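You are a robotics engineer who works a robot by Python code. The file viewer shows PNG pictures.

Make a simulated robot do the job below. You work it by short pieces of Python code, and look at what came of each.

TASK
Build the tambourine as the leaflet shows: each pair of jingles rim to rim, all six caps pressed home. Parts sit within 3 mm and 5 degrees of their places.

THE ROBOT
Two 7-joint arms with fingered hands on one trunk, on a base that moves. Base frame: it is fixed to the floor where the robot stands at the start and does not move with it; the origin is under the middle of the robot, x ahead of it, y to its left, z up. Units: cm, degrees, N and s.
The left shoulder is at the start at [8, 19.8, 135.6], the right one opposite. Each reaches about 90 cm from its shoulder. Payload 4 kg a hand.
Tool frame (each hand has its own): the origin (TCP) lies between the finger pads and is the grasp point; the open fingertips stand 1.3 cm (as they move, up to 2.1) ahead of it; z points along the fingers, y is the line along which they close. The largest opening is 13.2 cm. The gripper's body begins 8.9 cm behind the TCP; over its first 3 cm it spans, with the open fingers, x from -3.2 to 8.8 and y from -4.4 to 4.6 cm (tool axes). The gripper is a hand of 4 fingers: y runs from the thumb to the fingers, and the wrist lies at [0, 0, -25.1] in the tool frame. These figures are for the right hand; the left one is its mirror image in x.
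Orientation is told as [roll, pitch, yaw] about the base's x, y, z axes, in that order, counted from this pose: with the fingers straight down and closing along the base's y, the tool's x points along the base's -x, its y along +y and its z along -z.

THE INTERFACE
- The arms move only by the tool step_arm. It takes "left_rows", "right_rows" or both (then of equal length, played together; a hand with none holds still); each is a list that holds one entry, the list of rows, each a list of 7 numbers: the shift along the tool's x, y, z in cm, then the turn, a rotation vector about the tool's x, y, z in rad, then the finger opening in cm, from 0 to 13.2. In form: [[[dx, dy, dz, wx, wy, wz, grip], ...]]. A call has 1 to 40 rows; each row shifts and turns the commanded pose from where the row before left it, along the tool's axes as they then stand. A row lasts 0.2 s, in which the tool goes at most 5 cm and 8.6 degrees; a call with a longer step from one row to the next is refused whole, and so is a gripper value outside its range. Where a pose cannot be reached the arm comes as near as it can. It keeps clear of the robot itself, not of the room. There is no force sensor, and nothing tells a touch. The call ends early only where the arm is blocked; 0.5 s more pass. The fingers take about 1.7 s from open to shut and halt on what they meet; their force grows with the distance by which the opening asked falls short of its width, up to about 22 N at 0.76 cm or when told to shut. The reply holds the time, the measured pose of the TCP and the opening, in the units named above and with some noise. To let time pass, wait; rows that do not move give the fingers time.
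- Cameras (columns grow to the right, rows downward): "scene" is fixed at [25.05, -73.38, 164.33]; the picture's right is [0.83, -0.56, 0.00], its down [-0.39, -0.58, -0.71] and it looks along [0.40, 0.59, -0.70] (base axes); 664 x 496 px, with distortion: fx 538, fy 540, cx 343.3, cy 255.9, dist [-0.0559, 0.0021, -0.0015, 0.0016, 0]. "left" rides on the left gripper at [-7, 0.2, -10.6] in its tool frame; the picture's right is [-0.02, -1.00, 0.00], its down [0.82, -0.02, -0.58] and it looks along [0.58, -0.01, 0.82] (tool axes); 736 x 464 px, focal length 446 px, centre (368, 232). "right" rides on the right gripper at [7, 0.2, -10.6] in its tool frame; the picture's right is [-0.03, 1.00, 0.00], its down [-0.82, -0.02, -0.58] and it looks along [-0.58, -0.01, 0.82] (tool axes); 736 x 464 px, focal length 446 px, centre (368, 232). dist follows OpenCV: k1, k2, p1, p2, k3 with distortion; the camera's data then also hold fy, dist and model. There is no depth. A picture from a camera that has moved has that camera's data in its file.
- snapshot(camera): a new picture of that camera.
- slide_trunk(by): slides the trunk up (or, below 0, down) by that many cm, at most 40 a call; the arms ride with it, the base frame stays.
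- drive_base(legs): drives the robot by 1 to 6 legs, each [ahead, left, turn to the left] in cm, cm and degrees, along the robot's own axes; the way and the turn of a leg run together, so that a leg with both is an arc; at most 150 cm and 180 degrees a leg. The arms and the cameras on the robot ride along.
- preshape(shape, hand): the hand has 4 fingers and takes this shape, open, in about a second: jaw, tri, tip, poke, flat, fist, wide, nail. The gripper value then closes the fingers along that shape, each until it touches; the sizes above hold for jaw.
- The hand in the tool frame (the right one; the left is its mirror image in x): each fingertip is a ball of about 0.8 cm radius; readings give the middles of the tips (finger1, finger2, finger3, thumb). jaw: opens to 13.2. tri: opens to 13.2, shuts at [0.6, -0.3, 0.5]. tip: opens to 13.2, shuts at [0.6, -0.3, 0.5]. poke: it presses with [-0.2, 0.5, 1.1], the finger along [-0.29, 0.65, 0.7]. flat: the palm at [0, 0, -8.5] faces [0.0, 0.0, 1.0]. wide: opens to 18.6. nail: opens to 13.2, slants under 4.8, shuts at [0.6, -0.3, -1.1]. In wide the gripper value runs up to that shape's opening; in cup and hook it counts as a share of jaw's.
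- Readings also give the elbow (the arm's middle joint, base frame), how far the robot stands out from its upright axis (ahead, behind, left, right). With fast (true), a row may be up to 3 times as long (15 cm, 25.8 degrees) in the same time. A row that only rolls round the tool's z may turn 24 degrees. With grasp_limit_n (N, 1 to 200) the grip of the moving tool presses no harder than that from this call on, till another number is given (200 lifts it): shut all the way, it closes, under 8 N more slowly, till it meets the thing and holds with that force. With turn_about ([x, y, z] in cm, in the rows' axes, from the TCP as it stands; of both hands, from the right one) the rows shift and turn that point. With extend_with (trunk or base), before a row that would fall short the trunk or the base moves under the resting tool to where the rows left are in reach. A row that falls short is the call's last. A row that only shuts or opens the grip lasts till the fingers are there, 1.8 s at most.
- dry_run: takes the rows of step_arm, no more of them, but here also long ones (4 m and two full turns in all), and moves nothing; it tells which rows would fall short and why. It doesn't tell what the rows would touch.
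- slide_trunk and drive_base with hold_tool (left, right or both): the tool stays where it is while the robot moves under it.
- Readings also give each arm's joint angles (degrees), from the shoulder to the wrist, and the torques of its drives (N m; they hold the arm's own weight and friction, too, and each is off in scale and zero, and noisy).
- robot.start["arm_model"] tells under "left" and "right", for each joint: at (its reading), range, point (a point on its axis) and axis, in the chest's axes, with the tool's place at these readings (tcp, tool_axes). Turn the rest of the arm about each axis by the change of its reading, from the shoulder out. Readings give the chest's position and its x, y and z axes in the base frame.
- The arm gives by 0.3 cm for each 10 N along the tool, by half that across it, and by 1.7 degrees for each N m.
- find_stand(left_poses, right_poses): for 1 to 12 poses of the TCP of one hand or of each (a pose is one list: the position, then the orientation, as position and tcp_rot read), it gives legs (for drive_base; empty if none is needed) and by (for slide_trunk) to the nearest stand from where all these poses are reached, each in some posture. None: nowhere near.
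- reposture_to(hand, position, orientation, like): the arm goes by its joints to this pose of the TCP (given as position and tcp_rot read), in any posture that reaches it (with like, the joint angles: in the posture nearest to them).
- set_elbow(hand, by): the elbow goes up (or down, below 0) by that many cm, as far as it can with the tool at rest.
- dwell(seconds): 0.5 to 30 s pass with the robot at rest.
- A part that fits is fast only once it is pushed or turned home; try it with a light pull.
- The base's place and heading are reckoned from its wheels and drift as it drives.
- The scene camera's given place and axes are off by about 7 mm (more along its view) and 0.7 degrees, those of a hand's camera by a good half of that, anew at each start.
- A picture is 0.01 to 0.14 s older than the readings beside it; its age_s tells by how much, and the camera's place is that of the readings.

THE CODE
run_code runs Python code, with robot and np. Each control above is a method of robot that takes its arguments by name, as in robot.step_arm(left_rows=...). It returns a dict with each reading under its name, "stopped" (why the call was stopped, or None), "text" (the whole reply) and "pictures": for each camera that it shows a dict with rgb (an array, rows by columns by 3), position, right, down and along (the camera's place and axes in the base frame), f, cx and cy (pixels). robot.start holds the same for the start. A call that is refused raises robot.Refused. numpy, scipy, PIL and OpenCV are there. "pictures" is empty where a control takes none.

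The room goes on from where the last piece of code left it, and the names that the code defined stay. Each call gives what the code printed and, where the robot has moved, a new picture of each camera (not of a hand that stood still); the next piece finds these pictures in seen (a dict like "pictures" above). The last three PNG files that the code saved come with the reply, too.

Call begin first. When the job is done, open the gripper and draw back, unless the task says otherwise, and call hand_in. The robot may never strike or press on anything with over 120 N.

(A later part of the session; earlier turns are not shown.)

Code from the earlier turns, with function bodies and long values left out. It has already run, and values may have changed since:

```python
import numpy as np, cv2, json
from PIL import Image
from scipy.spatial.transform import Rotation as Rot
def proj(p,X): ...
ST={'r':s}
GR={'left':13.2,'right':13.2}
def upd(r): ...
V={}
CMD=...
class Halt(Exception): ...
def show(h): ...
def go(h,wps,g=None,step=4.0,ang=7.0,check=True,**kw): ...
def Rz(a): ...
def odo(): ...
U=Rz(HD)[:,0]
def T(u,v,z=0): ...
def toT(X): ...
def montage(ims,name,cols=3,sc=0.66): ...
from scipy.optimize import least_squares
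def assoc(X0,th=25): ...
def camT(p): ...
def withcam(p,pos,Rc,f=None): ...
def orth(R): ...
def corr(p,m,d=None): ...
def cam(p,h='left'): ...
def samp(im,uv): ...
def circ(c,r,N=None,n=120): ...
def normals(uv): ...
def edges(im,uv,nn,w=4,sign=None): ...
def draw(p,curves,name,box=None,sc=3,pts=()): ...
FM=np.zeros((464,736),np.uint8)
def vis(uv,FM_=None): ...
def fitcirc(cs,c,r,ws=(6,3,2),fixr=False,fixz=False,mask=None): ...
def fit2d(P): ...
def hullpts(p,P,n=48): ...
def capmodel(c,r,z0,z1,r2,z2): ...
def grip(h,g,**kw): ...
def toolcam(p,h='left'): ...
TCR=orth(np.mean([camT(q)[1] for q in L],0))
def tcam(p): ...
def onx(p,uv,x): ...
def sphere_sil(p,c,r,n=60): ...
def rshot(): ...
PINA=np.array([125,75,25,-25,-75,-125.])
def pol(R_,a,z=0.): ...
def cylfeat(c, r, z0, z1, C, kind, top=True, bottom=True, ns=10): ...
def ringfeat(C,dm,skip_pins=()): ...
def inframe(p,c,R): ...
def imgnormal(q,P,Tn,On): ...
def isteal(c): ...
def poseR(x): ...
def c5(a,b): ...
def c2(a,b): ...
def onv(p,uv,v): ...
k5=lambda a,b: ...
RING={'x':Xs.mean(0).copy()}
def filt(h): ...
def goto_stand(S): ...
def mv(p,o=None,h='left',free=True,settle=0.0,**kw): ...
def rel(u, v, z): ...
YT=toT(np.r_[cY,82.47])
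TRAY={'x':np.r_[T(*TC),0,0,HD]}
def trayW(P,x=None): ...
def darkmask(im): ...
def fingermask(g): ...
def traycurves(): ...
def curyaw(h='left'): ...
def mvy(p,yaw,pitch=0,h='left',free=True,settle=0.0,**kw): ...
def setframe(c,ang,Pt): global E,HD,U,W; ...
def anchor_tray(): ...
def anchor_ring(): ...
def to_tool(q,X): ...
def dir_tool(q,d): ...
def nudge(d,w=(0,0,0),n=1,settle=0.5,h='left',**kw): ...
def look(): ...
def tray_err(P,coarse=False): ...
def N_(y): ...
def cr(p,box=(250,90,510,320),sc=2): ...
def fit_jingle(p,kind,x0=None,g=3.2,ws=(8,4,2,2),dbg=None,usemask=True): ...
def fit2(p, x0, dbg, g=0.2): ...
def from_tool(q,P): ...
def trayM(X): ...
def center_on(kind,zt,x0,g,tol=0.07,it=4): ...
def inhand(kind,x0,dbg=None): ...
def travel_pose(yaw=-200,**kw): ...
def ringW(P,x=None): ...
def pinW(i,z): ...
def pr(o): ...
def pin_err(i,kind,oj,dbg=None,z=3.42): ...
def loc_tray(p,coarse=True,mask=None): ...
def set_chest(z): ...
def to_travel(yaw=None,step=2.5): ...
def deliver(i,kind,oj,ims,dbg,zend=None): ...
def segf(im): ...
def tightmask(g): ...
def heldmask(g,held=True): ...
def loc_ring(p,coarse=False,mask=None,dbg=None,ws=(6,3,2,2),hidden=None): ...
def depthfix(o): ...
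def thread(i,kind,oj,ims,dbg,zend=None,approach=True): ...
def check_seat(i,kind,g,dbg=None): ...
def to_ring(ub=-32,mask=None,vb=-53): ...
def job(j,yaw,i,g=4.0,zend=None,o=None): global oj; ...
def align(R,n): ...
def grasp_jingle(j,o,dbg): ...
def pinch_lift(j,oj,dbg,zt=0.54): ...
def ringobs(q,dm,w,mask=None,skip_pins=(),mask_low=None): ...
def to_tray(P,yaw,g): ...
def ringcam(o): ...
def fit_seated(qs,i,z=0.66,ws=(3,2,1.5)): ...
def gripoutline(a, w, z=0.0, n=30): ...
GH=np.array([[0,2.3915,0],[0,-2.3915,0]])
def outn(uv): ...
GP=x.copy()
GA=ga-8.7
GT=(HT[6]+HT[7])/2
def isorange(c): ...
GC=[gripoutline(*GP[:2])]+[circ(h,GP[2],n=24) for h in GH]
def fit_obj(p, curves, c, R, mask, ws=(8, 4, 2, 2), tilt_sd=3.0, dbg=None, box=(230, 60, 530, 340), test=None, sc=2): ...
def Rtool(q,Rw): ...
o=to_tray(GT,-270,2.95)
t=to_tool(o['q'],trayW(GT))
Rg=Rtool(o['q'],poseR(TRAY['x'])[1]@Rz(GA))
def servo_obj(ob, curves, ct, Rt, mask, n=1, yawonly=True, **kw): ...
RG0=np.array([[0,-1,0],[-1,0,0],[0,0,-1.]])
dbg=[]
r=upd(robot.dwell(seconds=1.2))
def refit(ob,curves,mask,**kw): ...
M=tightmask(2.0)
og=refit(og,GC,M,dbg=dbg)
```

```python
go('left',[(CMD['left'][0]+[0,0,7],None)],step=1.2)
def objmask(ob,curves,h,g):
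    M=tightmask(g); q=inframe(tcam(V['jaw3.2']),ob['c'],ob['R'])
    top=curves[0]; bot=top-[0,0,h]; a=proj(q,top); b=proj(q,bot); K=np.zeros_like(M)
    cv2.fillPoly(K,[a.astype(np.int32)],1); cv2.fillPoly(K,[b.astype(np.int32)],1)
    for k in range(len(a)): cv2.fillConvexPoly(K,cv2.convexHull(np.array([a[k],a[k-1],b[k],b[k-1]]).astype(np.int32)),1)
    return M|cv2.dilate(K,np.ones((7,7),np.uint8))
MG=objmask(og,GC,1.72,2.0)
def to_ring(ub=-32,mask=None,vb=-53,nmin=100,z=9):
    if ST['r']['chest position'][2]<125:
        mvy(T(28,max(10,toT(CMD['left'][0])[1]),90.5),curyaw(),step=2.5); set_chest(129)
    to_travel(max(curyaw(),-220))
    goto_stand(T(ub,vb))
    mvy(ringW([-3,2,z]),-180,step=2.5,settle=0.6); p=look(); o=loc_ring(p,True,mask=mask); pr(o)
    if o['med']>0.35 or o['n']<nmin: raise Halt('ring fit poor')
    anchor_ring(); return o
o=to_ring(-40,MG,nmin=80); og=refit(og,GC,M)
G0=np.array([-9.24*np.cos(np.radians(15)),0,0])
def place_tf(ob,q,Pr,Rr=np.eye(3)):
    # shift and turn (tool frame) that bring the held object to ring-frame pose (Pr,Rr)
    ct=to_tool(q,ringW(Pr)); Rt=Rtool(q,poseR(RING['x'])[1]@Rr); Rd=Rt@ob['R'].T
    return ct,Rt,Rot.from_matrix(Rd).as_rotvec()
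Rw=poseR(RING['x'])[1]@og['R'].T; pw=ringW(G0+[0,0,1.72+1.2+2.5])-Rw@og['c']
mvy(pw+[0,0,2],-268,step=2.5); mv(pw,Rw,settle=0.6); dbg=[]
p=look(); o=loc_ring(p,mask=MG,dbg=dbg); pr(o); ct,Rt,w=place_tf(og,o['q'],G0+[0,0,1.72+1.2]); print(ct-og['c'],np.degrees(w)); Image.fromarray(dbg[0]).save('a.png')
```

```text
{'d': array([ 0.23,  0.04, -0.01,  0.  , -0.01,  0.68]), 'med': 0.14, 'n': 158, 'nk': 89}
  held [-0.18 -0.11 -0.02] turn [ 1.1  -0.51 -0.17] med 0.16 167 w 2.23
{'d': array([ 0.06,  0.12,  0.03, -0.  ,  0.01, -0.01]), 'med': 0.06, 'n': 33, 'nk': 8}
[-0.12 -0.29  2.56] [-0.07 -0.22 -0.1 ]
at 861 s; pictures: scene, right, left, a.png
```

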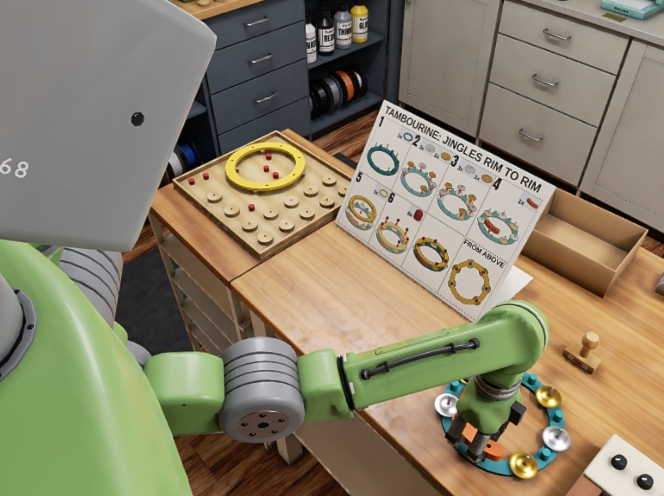

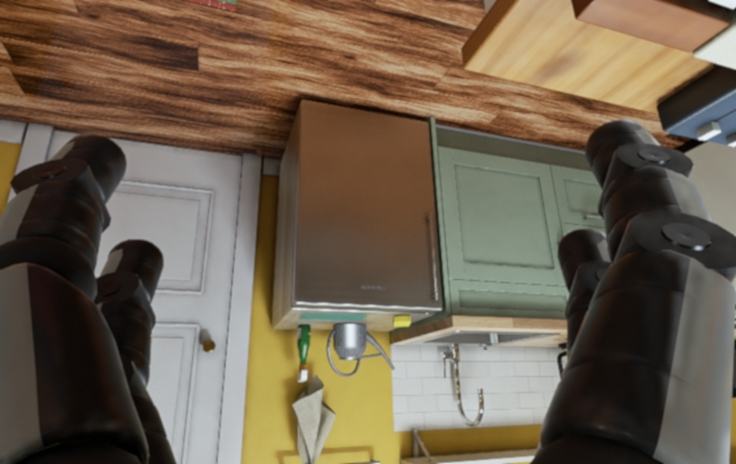

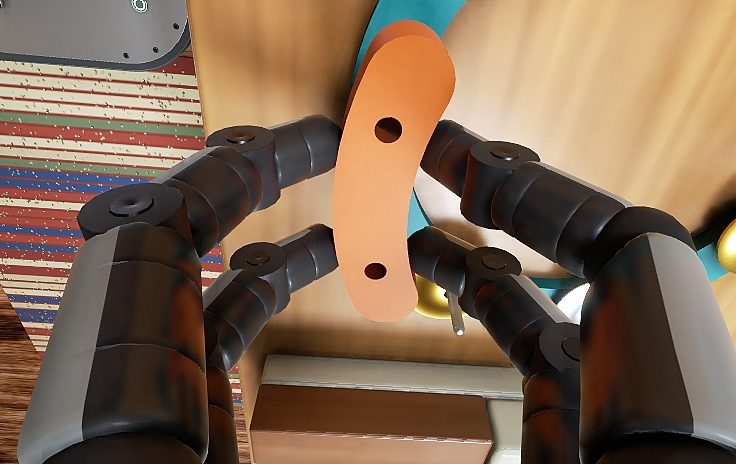

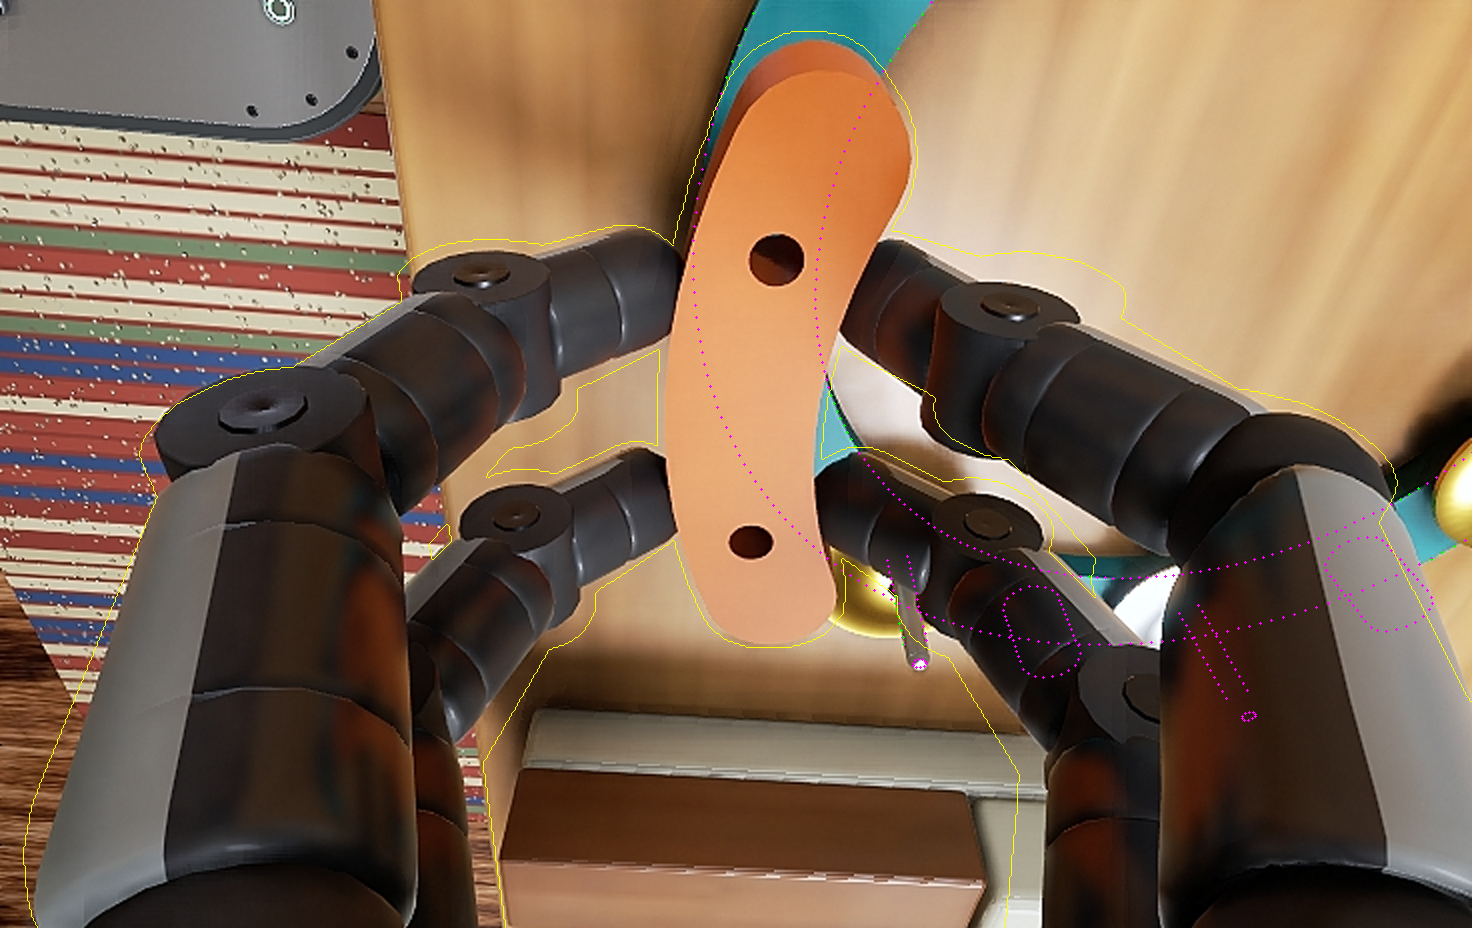

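```python
def held_err(ob,Pr,mask,dbg=None,Rr=np.eye(3),ws=(6,3,2,2)):
    p=look(); o=loc_ring(p,mask=mask,dbg=dbg,ws=ws); ct,Rt,w=place_tf(ob,o['q'],Pr,Rr)
    J=np.array([(to_tool(o['q'],ringW(Pr,RING['x']+1e-3*np.eye(6)[k]))-ct)/1e-3 for k in range(6)]).T
    print('  err',ct-ob['c'],'rot',np.degrees(w),'sd',np.round(0.3*np.sqrt(np.diag(J@o['C']@J.T)),3).tolist(),'med',o['med'],o['n'],o['nk'],'d',o['d'][:3]); return ct,w,o
def approach(ob,ct,w,gap,n=2,wgain=1.0):
    Rd=Rot.from_rotvec(w*wgain).as_matrix(); nudge(ct-[0,0,gap]-Rd@ob['c'],w*wgain,n=n)
PG=G0+[0,0,1.72+1.2]; dbg=[]
og=refit(og,GC,M); ct,w,o=held_err(og,PG,MG)
for gap in (1.0,0.3):
    approach(og,ct,w,gap); ct,w,o=held_err(og,PG,MG,dbg)
Image.fromarray(dbg[-1]).save('a.png')
```

```text
held [-0.16 -0.11 -0.03] turn [-0.3   0.48  0.52] med 0.16 174 w 2.21
  err [-0.14 -0.28  2.56] rot [ 0.23 -0.7  -0.62] sd [0.011, 0.003, 0.01] med 0.06 33 8 d [0. 0. 0.]
  err [0.12 0.05 1.06] rot [-0.13 -0.1  -0.1 ] sd [0.014, 0.004, 0.01] med 0.09 35 16 d [-0.04 -0.15  0.05]
  err [-0.06 -0.06  0.13] rot [ 0.11  0.45 -0.15] sd [0.013, 0.004, 0.01] med 0.09 35 17 d [-0.01  0.19 -0.  ]
at 864 s; pictures: scene, left, a.png
```

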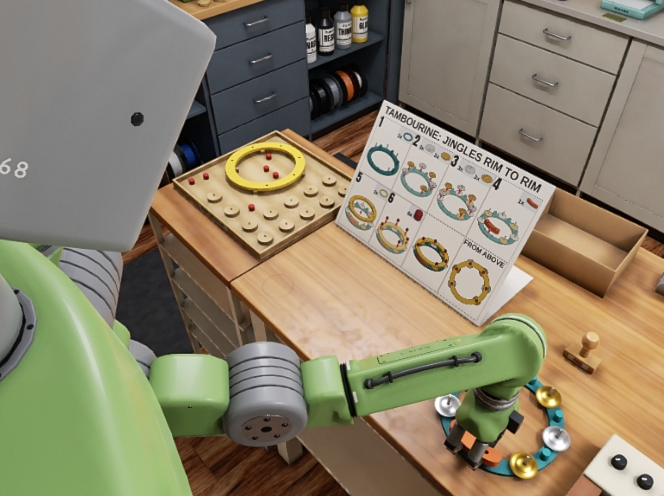

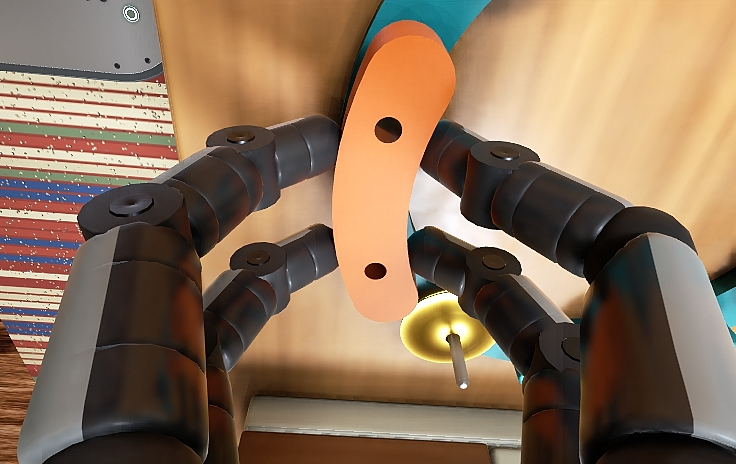

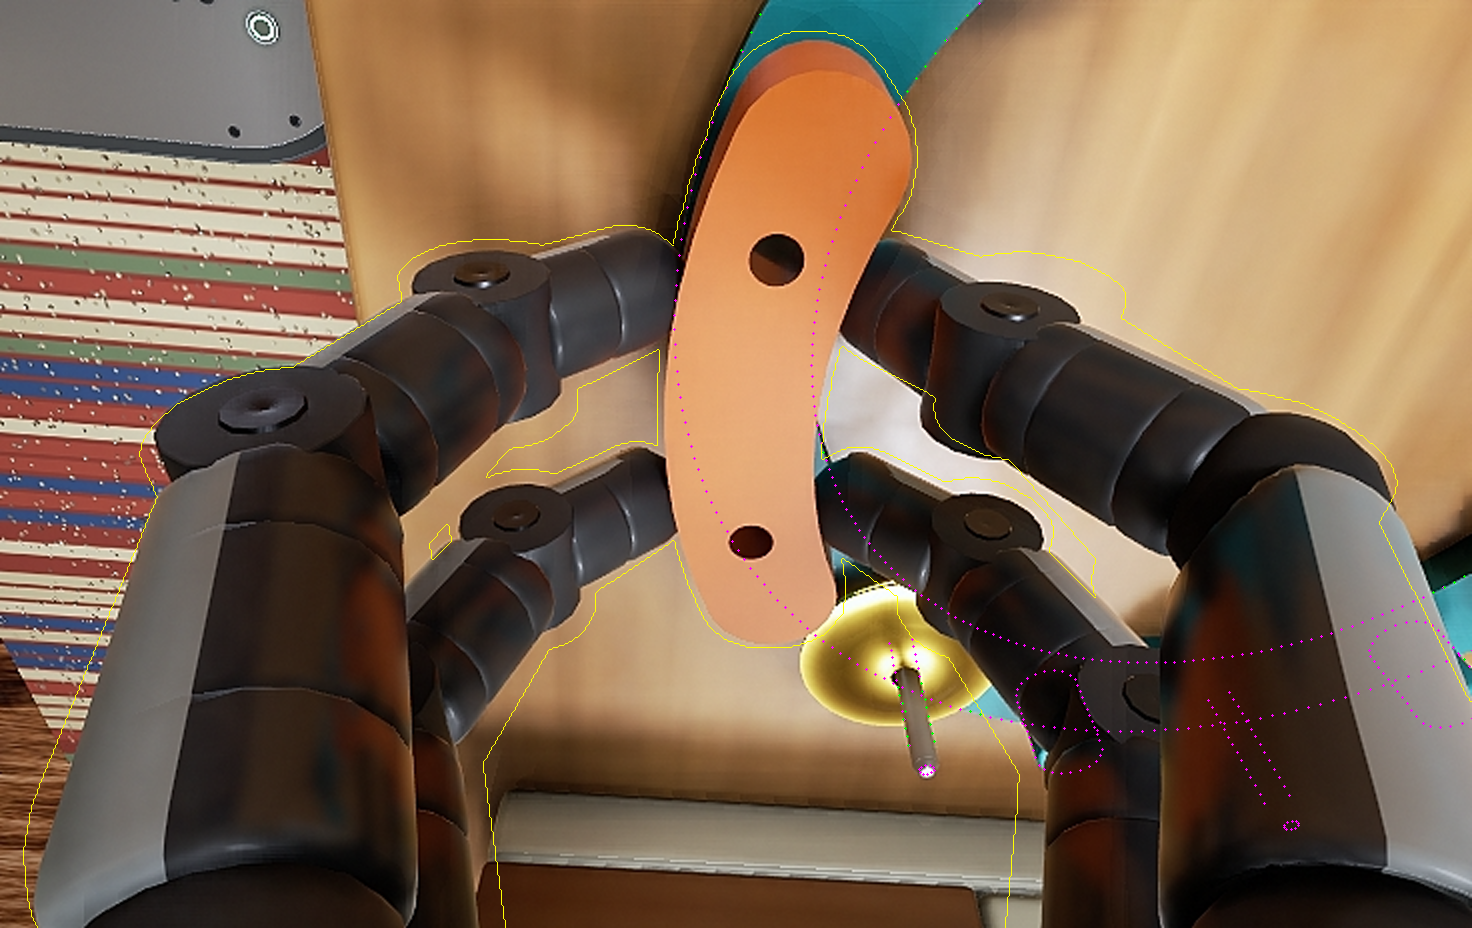

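```python
for gap in (-0.2,-0.55,-0.9,-1.2):
    approach(og,ct,w*[0,0,1],gap); ct,w,o=held_err(og,PG,MG); o2=refit(og,GC,M,ws=(5,3,2))
    if np.abs(o2['c']-og['c']).max()>0.15 or np.abs(o2['dx'][3:]).max()>2.5: print('shifted'); break
```

```text
err [-0.06  0.06 -0.24] rot [0.29 0.39 0.39] sd [0.016, 0.004, 0.012] med 0.11 33 15 d [-0.03 -0.05  0.05]
  held [-0.17 -0.11 -0.03] turn [ 0.38 -0.06  0.05] med 0.17 175 w 2.21
  err [ 0.04 -0.04 -0.6 ] rot [ 0.13  0.21 -0.14] sd [0.014, 0.004, 0.01] med 0.14 35 19 d [ 0.13 -0.11 -0.1 ]
  held [-0.18 -0.12 -0.03] turn [ 0.33  0.84 -0.22] med 0.16 176 w 2.03
  err [ 0.04  0.07 -0.78] rot [ 0.07  0.25 -0.2 ] sd [0.015, 0.004, 0.01] med 0.11 41 19 d [-0.09  0.09  0.07]
  held [-0.17 -0.14  0.01] turn [-0.49  1.01  0.13] med 0.15 173 w 1.87
  err [-0.05 -0.05 -1.14] rot [0.1  0.37 0.32] sd [0.012, 0.003, 0.01] med 0.08 39 18 d [ 0.05  0.   -0.05]
  held [-0.17 -0.14 -0.01] turn [0.2  0.38 0.44] med 0.14 170 w 1.82
at 869 s; pictures: scene, left
```

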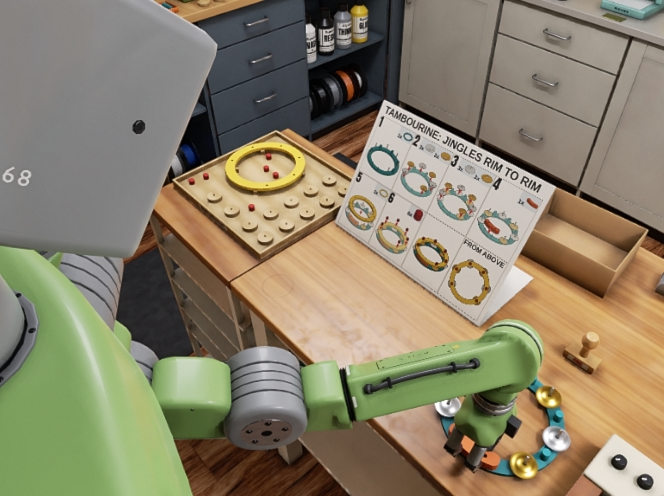

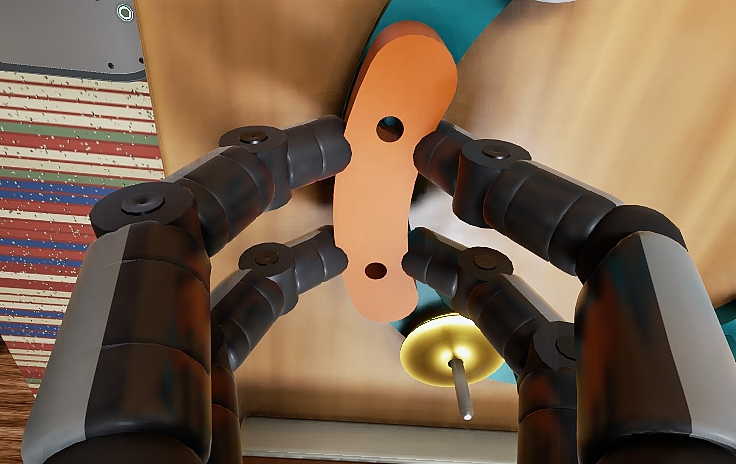

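```python
print(ST['r']['left_fingertips'])
grip('left',3.4); upd(robot.dwell(seconds=0.6)); nudge([0,0,-3],n=3,settle=0); grip('left',13.2,grasp_limit_n=200)
def hid_grip(qq,M):
    top=GC[0]+G0+[0,0,1.72]; P=np.vstack([top,top-[0,0,1.72]])
    if (((P-qq['position'])@qq['along'])>2).all():
        K=np.zeros_like(M); cv2.fillConvexPoly(K,cv2.convexHull(np.clip(proj(qq,P),-3000,3000).astype(np.int32)),1); M|=cv2.dilate(K,np.ones((7,7),np.uint8))
mvy(ringW([-6,0,11]),-180,pitch=0,settle=0.6); p=look(); o=loc_ring(p,mask=FM,hidden=hid_grip,ws=(10,6,3,2,2)); pr(o)
def seat_obj(o,curves,Pr,dbg,**kw):
    q=o['q']; Rr=poseR(RING['x'])[1]; ob=fit_obj(V['tmp'],curves,to_tool(q,ringW(Pr)),Rtool(q,Rr),FM,dbg=dbg,**kw)
    X=(from_tool(q,ob['c'])-RING['x'][:3])@Rr; print('  pose in ring frame',X,'off',X-Pr,'rot',np.degrees(Rot.from_matrix(Rtool(q,Rr).T@ob['R']).as_rotvec()),ob['med'],ob['n']); return X
dbg=[]; seat_obj(o,GC,G0+[0,0,1.72],dbg,box=(220,0,540,140),sc=3); Image.fromarray(dbg[0]).save('a.png')
```

```text
[[-1.77, 1.4, 0.42], [1.74, 1.59, 0.4], [1.73, -1.36, 0.4], [-1.75, -1.47, 0.39]]
{'d': array([ 0.03,  0.07, -0.03,  0.01, -0.  , -0.14]), 'med': 0.13, 'n': 385, 'nk': 233}
  pose in ring frame [-8.97 -0.05  1.77] off [-0.05 -0.05  0.05] rot [ 0.03 -0.1   0.05] 0.14 195
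at 878 s; pictures: scene, left, a.png
```

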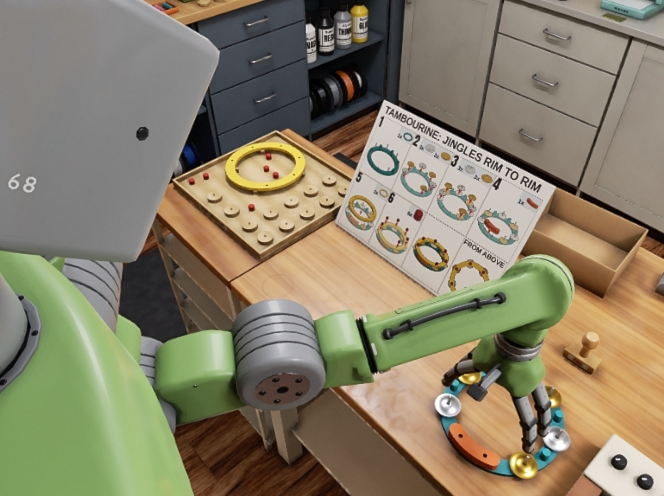

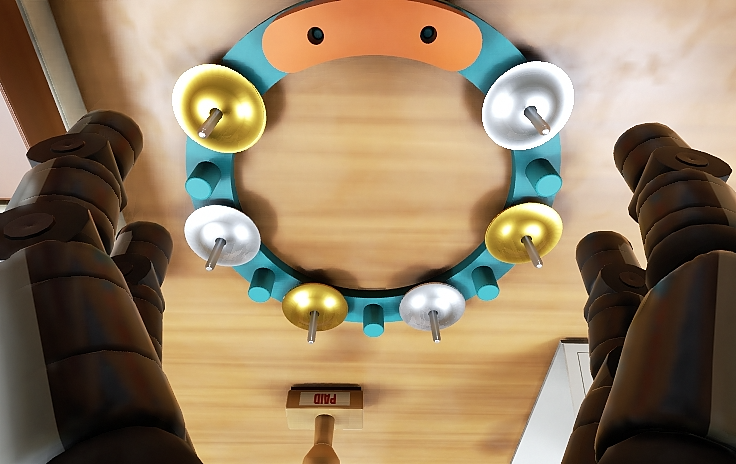

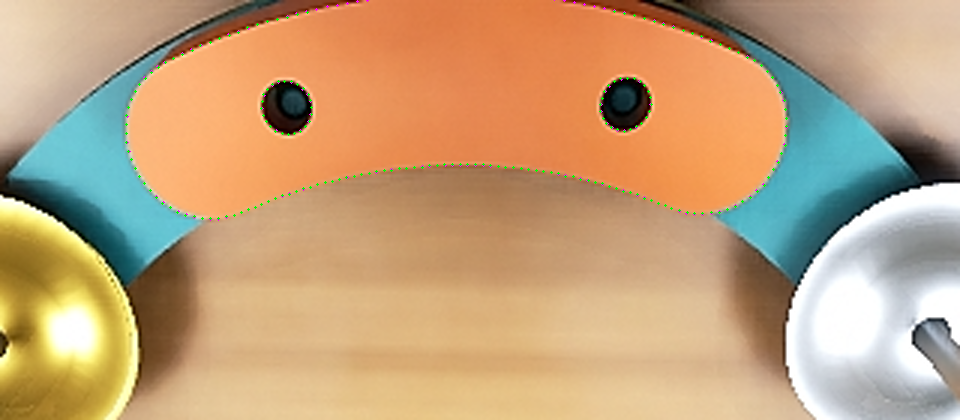

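```python
mvy(T(16,-48,93),-180)
ims=[]
for g in (11,12.4,13.2):
    r=grip('left',g); r=upd(robot.dwell(seconds=0.5)); print('jaw',g,r['left_grip_width'],r['left_fingertips']); 
    if g==12.4: ims.append(look()['rgb'])
r=upd(robot.preshape(shape='wide',hand='left')); print(r['left_grip_width'],r['left_fingertips']); GR['left']=18.6; show('left')
for g in (16,14,12.4,11):
    r=grip('left',g); r=upd(robot.dwell(seconds=0.5)); print('wide',g,r['left_grip_width'],r['left_fingertips']); 
    if g in(16,14,12.4): ims.append(look()['rgb'])
montage(ims,'a.png',2,1)
```

```text
jaw 11 10.82 [[-1.78, 6.13, 0.62], [1.74, 6.35, 0.53], [1.8, -6.18, 0.65], [-1.88, -6.24, 0.53]]
jaw 12.4 12.3 [[-1.77, 6.96, 0.54], [1.78, 7.01, 0.59], [1.78, -6.98, 0.7], [-1.75, -7.05, 0.51]]
jaw 13.2 13.14 [[-1.81, 7.56, 0.5], [1.78, 7.4, 0.57], [1.87, -7.54, 0.61], [-1.85, -7.42, 0.52]]
18.6 [[-1.76, 10.08, -1.22], [1.77, 10.14, -1.21], [1.78, -10.26, -1.27], [-1.83, -10.09, -1.35]]
left [71.04, -34.37, 93.1] [-0.1, -0.2, -164.4] err [-0.08 -0.12  0.08] [ 0.05  0.19 -0.12] grip 18.6 j [-18.1, 11.3, 76.9, 15.1, 47.0, -130.0, -24.8] t 884.0
wide 16 15.94 [[-1.78, 8.86, -0.25], [1.76, 8.75, -0.33], [1.81, -8.7, -0.33], [-1.83, -8.82, -0.41]]
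wide 14 13.39 [[-1.85, 7.7, 0.36], [1.75, 7.85, 0.3], [1.77, -7.81, 0.45], [-1.8, -7.74, 0.27]]
wide 12.4 12.3 [[-1.72, 6.94, 0.58], [1.73, 6.82, 0.51], [1.83, -7.0, 0.62], [-1.8, -7.01, 0.49]]
wide 11 10.85 [[-1.78, 6.31, 0.55], [1.75, 6.36, 0.53], [1.77, -6.15, 0.51], [-1.83, -6.32, 0.52]]
at 891 s; pictures: scene, left, a.png
```

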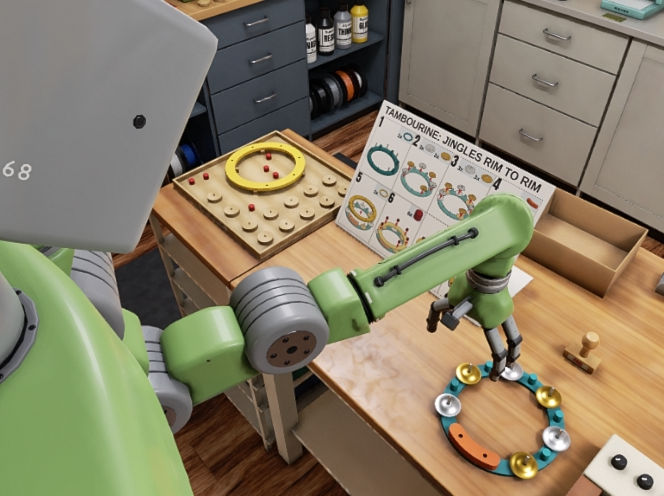

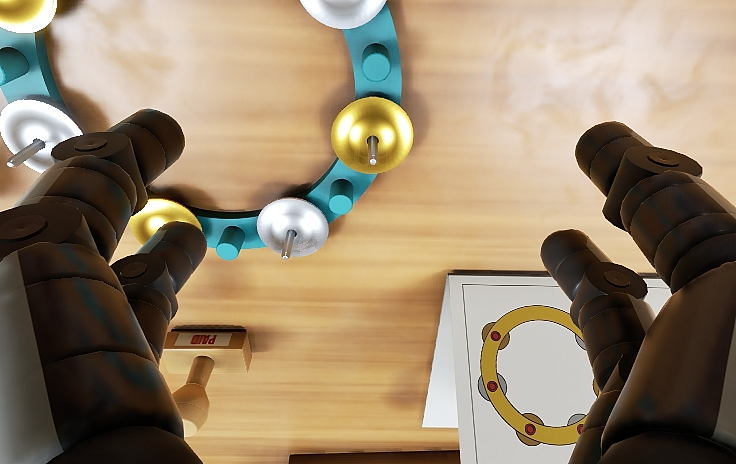

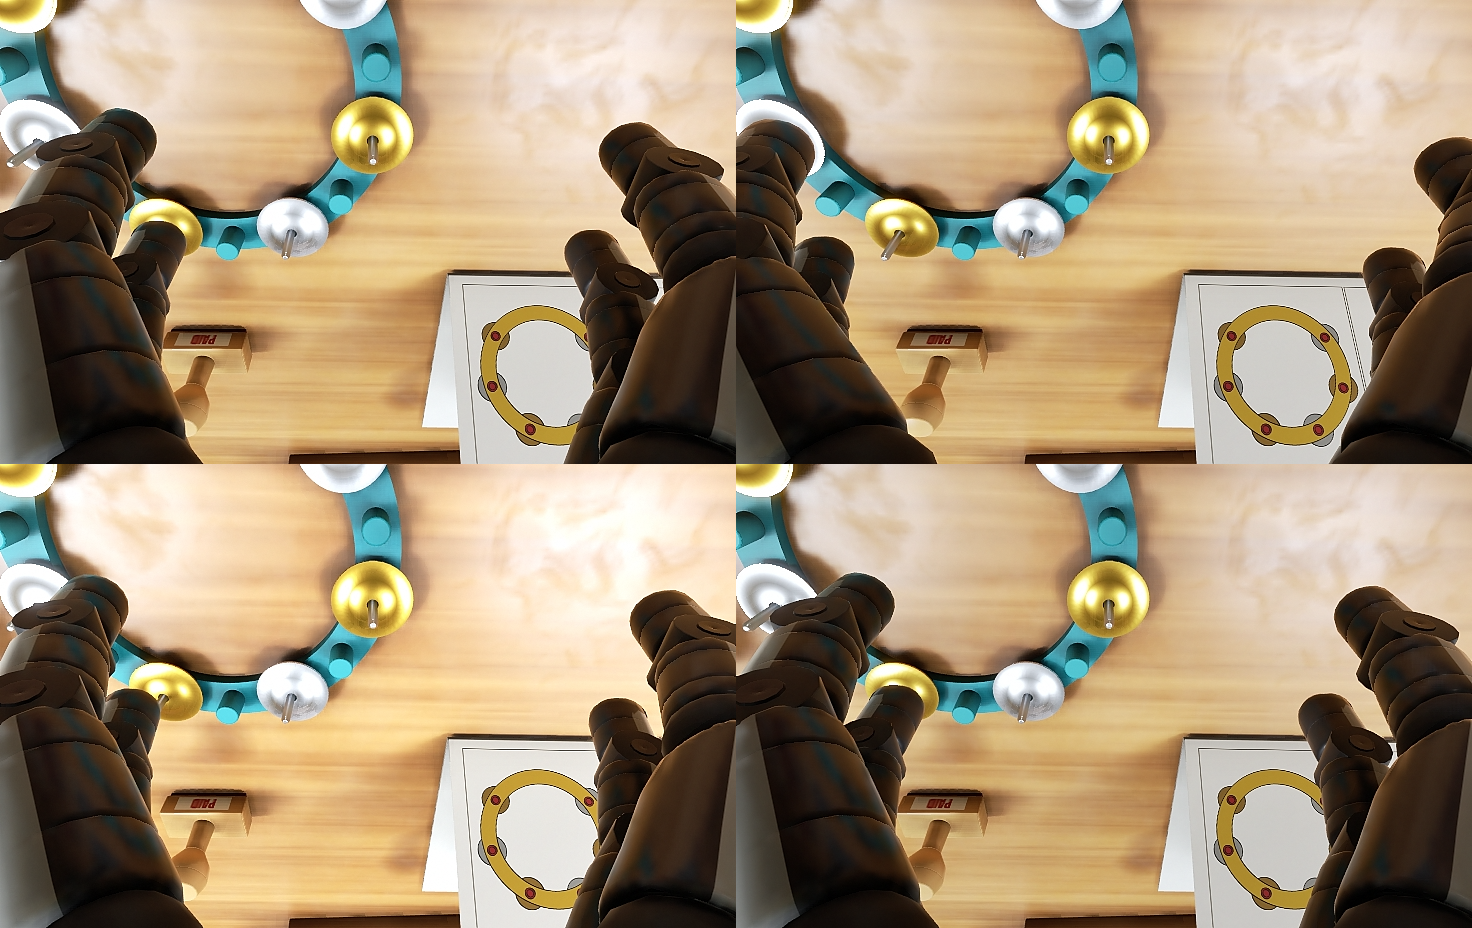

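```python
YA=0.59
YH=np.array([pol(9.24,a) for a in PINA]); YC=[circ([0,0,0],10.445,n=240),circ([0,0,0],8.025,n=200)]+[circ(h,0.302,n=20) for h in YH]
def isyellow(c): return (c[...,0]>c[...,2]+45)&(c[...,1]>c[...,2]+45)&(c[...,1]>0.82*c[...,0])&(c[...,1]>90)
def ytest(q,P,e,nn,im):
    a=samp(im,(e-2.5*nn)[None])[0]; b=samp(im,(e+2.5*nn)[None])[0]
    outer=np.hypot(P[:,0],P[:,1])>10
    wall=((proj(q,P-[0,0,0.8])-proj(q,P))*nn).sum(1)*np.where(outer,1,-1)
    hole=(np.hypot(P[:,0],P[:,1])>8.5)&~outer
    return np.where(outer,isyellow(a),isyellow(b))&(hole|(wall<0)|(wall>2.5))
o=to_tray(YT,-180,11.0)
t=to_tool(o['q'],trayW(YT)); Ry=Rtool(o['q'],poseR(TRAY['x'])[1]@Rz(YA)); dbg=[]
MY=tightmask(11.0)
oy=fit_obj(V['tmp'],YC,t,Ry,MY,dbg=dbg,box=(0,0,736,464),test=ytest); print(oy)
RY0=np.diag([1.,-1,-1])
oy=servo_obj(oy,YC,(0,0,2.5),RY0,MY,ws=(12,6,3,2),test=ytest)
oy=servo_obj(oy,YC,(0,0,-0.1),RY0,MY,n=3,ws=(12,6,3,2),test=ytest,dbg=dbg,box=(0,0,736,464))
Image.fromarray(dbg[-1]).save('a.png')
```

```text
{'d': array([ 0.14,  0.6 ,  0.07, -0.  , -0.02,  0.  ]), 'med': 0.13, 'n': 222}
{'c': array([ 0.44, -0.51,  8.06]), 'R': array([[ 1.  , -0.02,  0.  ],
       [-0.02, -1.  ,  0.  ],
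       [ 0.  , -0.  , -1.  ]]), 'med': 0.12, 'n': 345, 'dx': array([-0.  , -0.  ,  0.  , -0.04,  0.04, -0.64])}
  obj [-0.04 -0.07  2.55] rot [ 0.08 -0.18  0.03] med 0.14 275
  obj [-0.07 -0.07 -0.09] rot [ 0.13 -0.21 -0.05] med 0.17 220
at 901 s; pictures: scene, right, left, a.png
```

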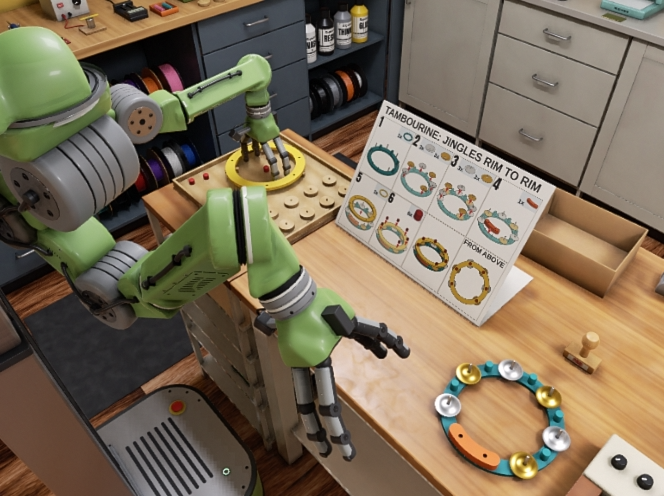

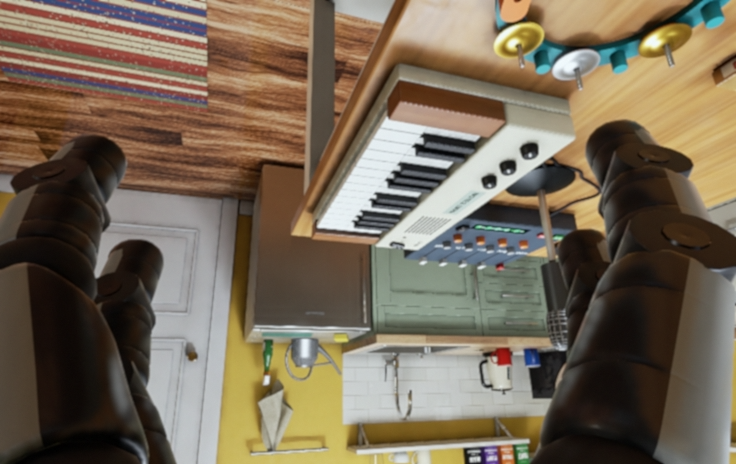

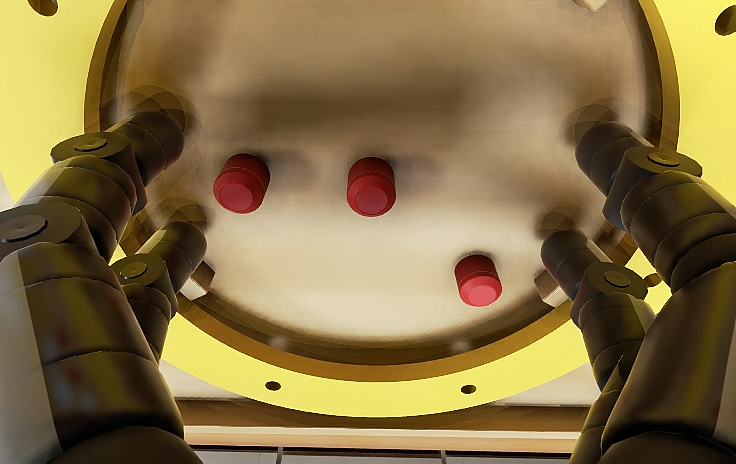

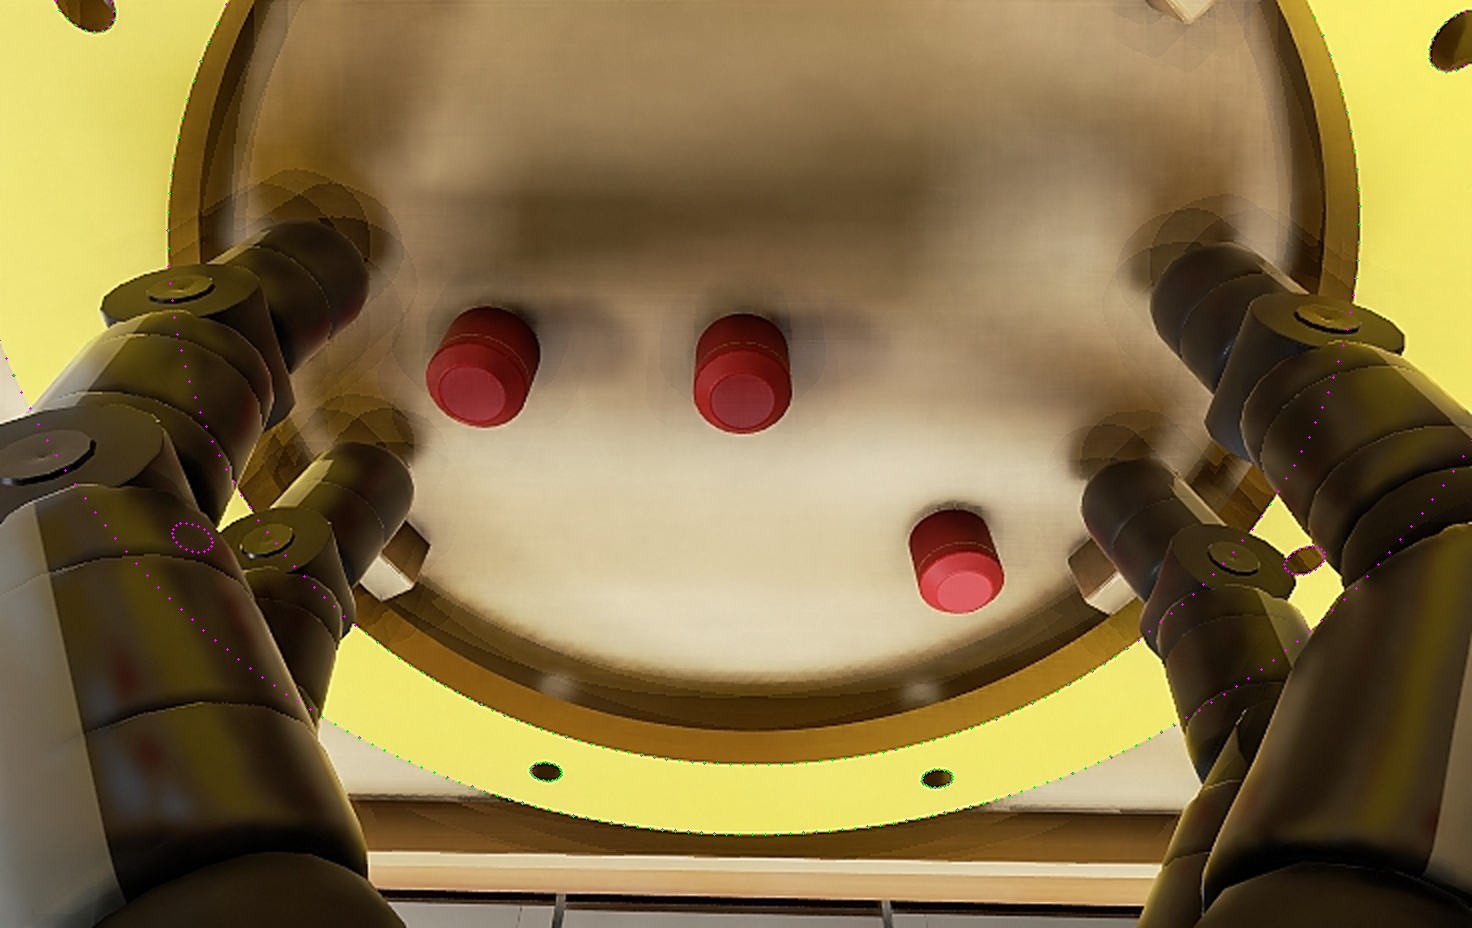

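```python
MY=tightmask(12.6)
for g in (12.2,13.2,14.2):
    r=grip('left',g); r=upd(robot.dwell(seconds=0.6)); print(g,r['left_grip_width'],r['left_fingertips']); oy=refit(oy,YC,MY,test=ytest)
```

```text
12.2 12.15 [[-1.78, 6.91, 0.62], [1.76, 6.84, 0.58], [1.82, -6.8, 0.5], [-1.8, -6.87, 0.46]]
  held [-0.02 -0.03 -0.16] turn [-0.05  0.03  0.01] med 0.16 228 w 12.15
13.2 12.8 [[-1.8, 6.9, 0.65], [1.74, 6.88, 0.68], [1.77, -6.99, 0.72], [-1.75, -6.85, 0.58]]
  held [-0.02 -0.08 -0.09] turn [ 0.18 -0.08 -0.04] med 0.2 219 w 12.8
14.2 11.59 [[-1.8, 7.32, 0.32], [1.8, 7.38, 0.19], [1.82, -6.44, 0.21], [-1.89, -6.53, 0.54]]
  held [ 0.03  0.37 -0.31] turn [-0.19  2.04  1.94] med 0.14 171 w 11.59
at 910 s; pictures: scene, left
```

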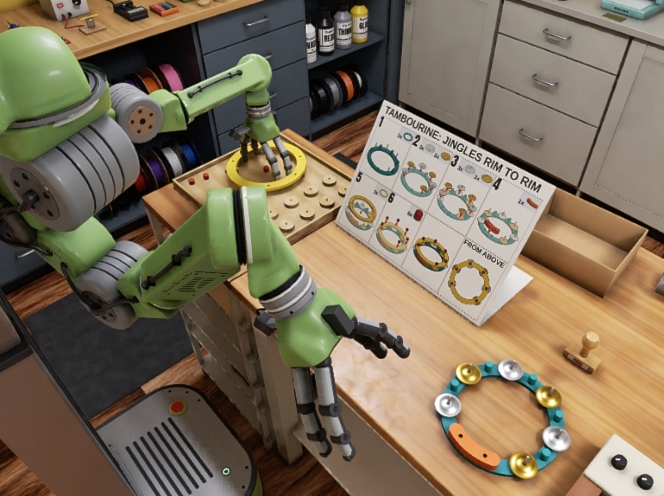

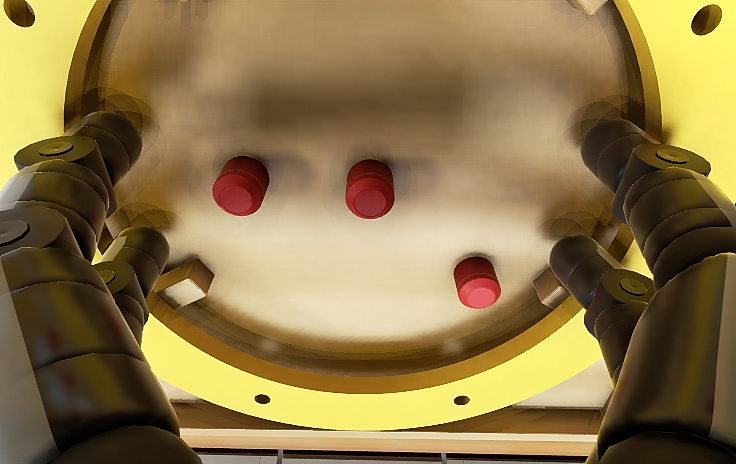

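```python
def rotdeg(ob,R0_): return np.degrees(Rot.from_matrix(ob['R']@R0_.T).as_rotvec())
MY=tightmask(13.2)
nudge([0,0,-0.6],n=2); oy=refit(oy,YC,MY,test=ytest); print(rotdeg(oy,RY0),ST['r']['left_fingertips'])
for k in range(3):
    nudge([0,0,-0.15*(-1)**k],settle=1.5); oy=refit(oy,YC,MY,test=ytest)
print(rotdeg(oy,RY0),ST['r']['left_fingertips'])
```

```text
held [ 0.07  0.16 -0.24] turn [-1.1  -1.24 -0.65] med 0.38 32 w 12.57
[-1.04  0.57  1.19] [[-1.82, 7.3, 0.67], [1.85, 7.16, 0.49], [1.78, -6.79, 0.79], [-1.82, -6.81, 0.47]]
  held [ 0.22  0.14 -0.35] turn [-0.67 -3.33 -0.73] med 0.27 31 w 12.6
  held [ 0.05 -0.01 -0.06] turn [ 0.34  4.55 -0.38] med 0.29 17 w 13.99
  held [-0.02  0.3   0.  ] turn [ 1.19  0.56 -1.  ] med 0.4 40 w 12.61
[-0.19  2.38 -0.87] [[-1.78, 7.4, 0.42], [1.81, 7.34, 0.73], [1.77, -6.38, 1.04], [-1.84, -6.54, 0.6]]
at 922 s; pictures: scene, left
```

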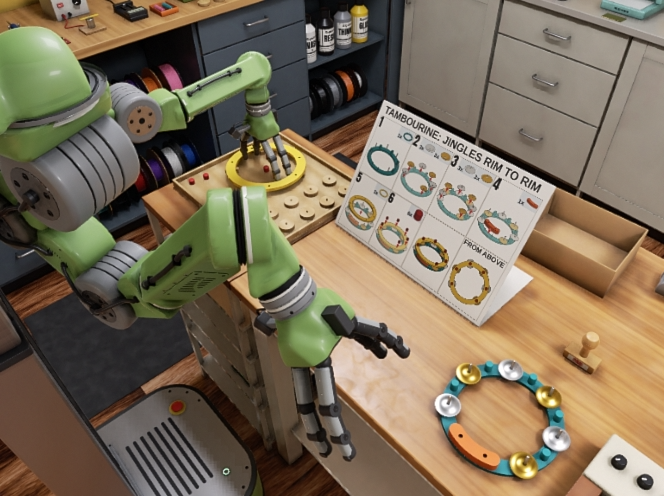

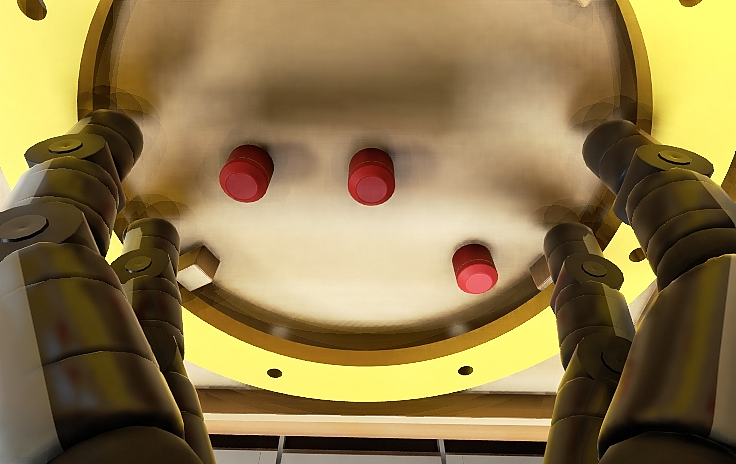

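```python
grip('left',11.2); upd(robot.dwell(seconds=0.8))
def refind(z0=0.5,g=11.2,dbg=None):
    p=look(); best=None
    for dz in (0,-0.5,0.5):
      for dy in (0,0.3,-0.3):
        o_=fit_obj(p,YC,np.array([0,dy,z0+dz]),RY0,tightmask(g),ws=(16,10,6,3,2),test=ytest,tilt_sd=1.0)
        if best is None or o_['n']>best['n']: best=o_
    print('  ring',best['c'],rotdeg(best,RY0),best['med'],best['n'],'w',ST['r']['left_grip_width']); return best
oy=refind()
oy=servo_obj(oy,YC,(0,0,-0.15),RY0,tightmask(11.2),n=2,ws=(12,6,3,2),test=ytest)
r=grip('left',12.2); r=grip('left',13.2); r=upd(robot.dwell(seconds=0.6)); print(r['left_fingertips']); oy=refind(-0.15,12.6)
for dz in (-0.5,-0.1,0.1,-0.1):
    nudge([0,0,dz],n=2,settle=1.0); oy=refind(0,12.6); print(ST['r']['left_fingertips'])
```

```text
ring [ 0.61 -0.9   0.88] [ 0.96 -0.16  1.56] 0.14 260 w 11.54
  obj [ 0.18 -0.63  0.49] rot [ 2.84 -0.03 -0.23] med 0.14 192
[[-1.76, 7.26, 0.57], [1.82, 6.77, 0.72], [1.84, -7.25, 0.56], [-1.74, -7.14, 0.59]]
  ring [ 0.29 -0.33  0.83] [ 2.96 -0.37  1.11] 0.16 250 w 12.93
  ring [ 0.22 -0.39  1.02] [ 2.48 -0.32  0.68] 0.19 245 w 13.02
[[-1.79, 7.0, 0.7], [1.82, 7.38, 0.15], [1.86, -5.79, 1.05], [-1.83, -6.11, 0.84]]
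  ring [ 0.24 -0.23  0.82] [ 2.55 -0.21  0.85] 0.18 251 w 12.93
[[-1.81, 7.38, 0.48], [1.79, 6.78, 0.68], [1.77, -7.1, 0.59], [-1.83, -6.95, 0.64]]
  ring [ 0.28 -0.21  0.81] [ 2.17 -0.39  0.87] 0.18 257 w 12.88
[[-1.8, 7.45, 0.44], [1.74, 6.85, 0.72], [1.78, -7.11, 0.56], [-1.83, -6.95, 0.64]]
  ring [ 0.29 -0.22  0.88] [ 2.25 -0.7   0.67] 0.2 246 w 12.99
[[-1.8, 7.45, 0.44], [1.81, 6.88, 0.88], [1.79, -7.12, 0.81], [-1.89, -6.91, 0.58]]
at 937 s; pictures: scene, left
```

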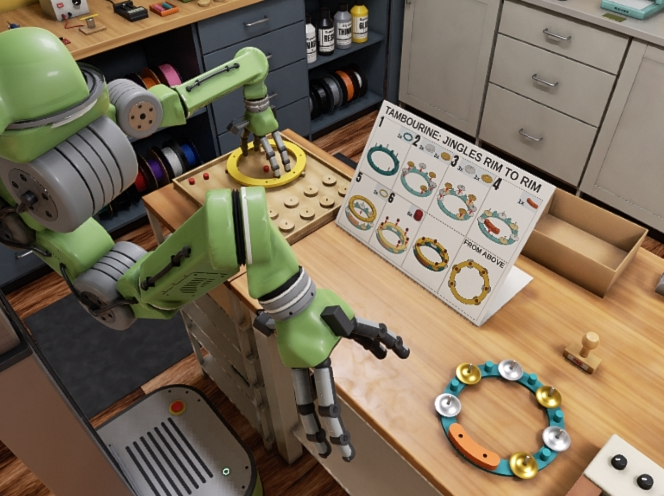

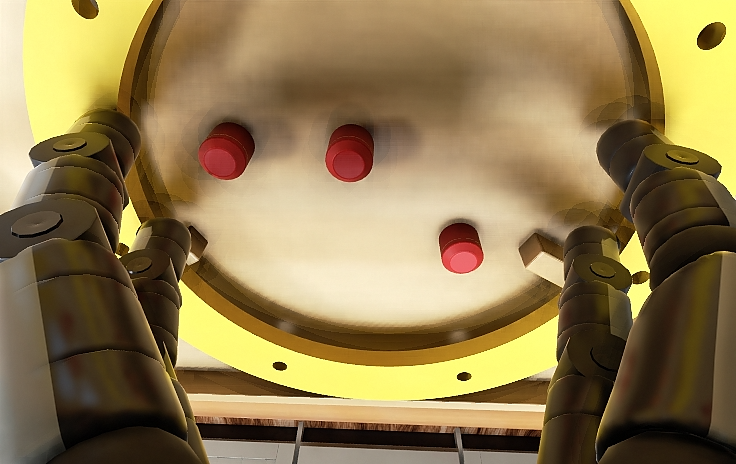

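```python
show('left')
grip('left',10.5); nudge([0,0,-3],n=3); mvy(CMD['left'][0]+[0,0,5]-3*U,-180,settle=0.6); show('left')
p=look(); q=cam(p); Ry=Rtool(q,poseR(TRAY['x'])[1]@Rz(YA)); dbg=[]
t=to_tool(q,trayW(YT)); best=None
for dx in (-0.6,0,0.6):
    for dy in (-1,-0.5,0,0.5):
        o_=fit_obj(p,YC,t+[dx,dy,0],Ry,tightmask(10.5),ws=(14,8,4,2),test=ytest,tilt_sd=1.0)
        if best is None or o_['n']>best['n']: best=o_
oy=fit_obj(p,YC,best['c'],best['R'],tightmask(10.5),ws=(3,2),test=ytest,dbg=dbg,box=(0,0,736,464))
print(trayM(from_tool(q,oy['c'])),YT,np.degrees(Rot.from_matrix(Ry.T@oy['R']).as_rotvec()),oy['med'],oy['n']); Image.fromarray(dbg[0]).save('a.png')
```

```text
left [64.55, 43.25, 83.44] [2.1, 0.7, -164.6] err [ 0.3  -0.13  0.79] [-1.82 -1.12 -0.04] grip 12.99 j [4.2, 18.4, 54.1, 20.4, 39.2, -112.9, -57.5] t 936.6
left [61.51, 42.36, 90.58] [0.0, -0.1, -164.0] err [ 0.1  -0.14 -0.05] [-0.02  0.06  0.16] grip 10.44 j [3.5, 8.0, 74.5, 19.9, 45.8, -128.0, -47.5] t 940.4
[30.52 28.36 82.33] [29.47 27.01 82.47] [-0.01 -0.01 -1.55] 0.12 410
at 940 s; pictures: scene, left, a.png
```

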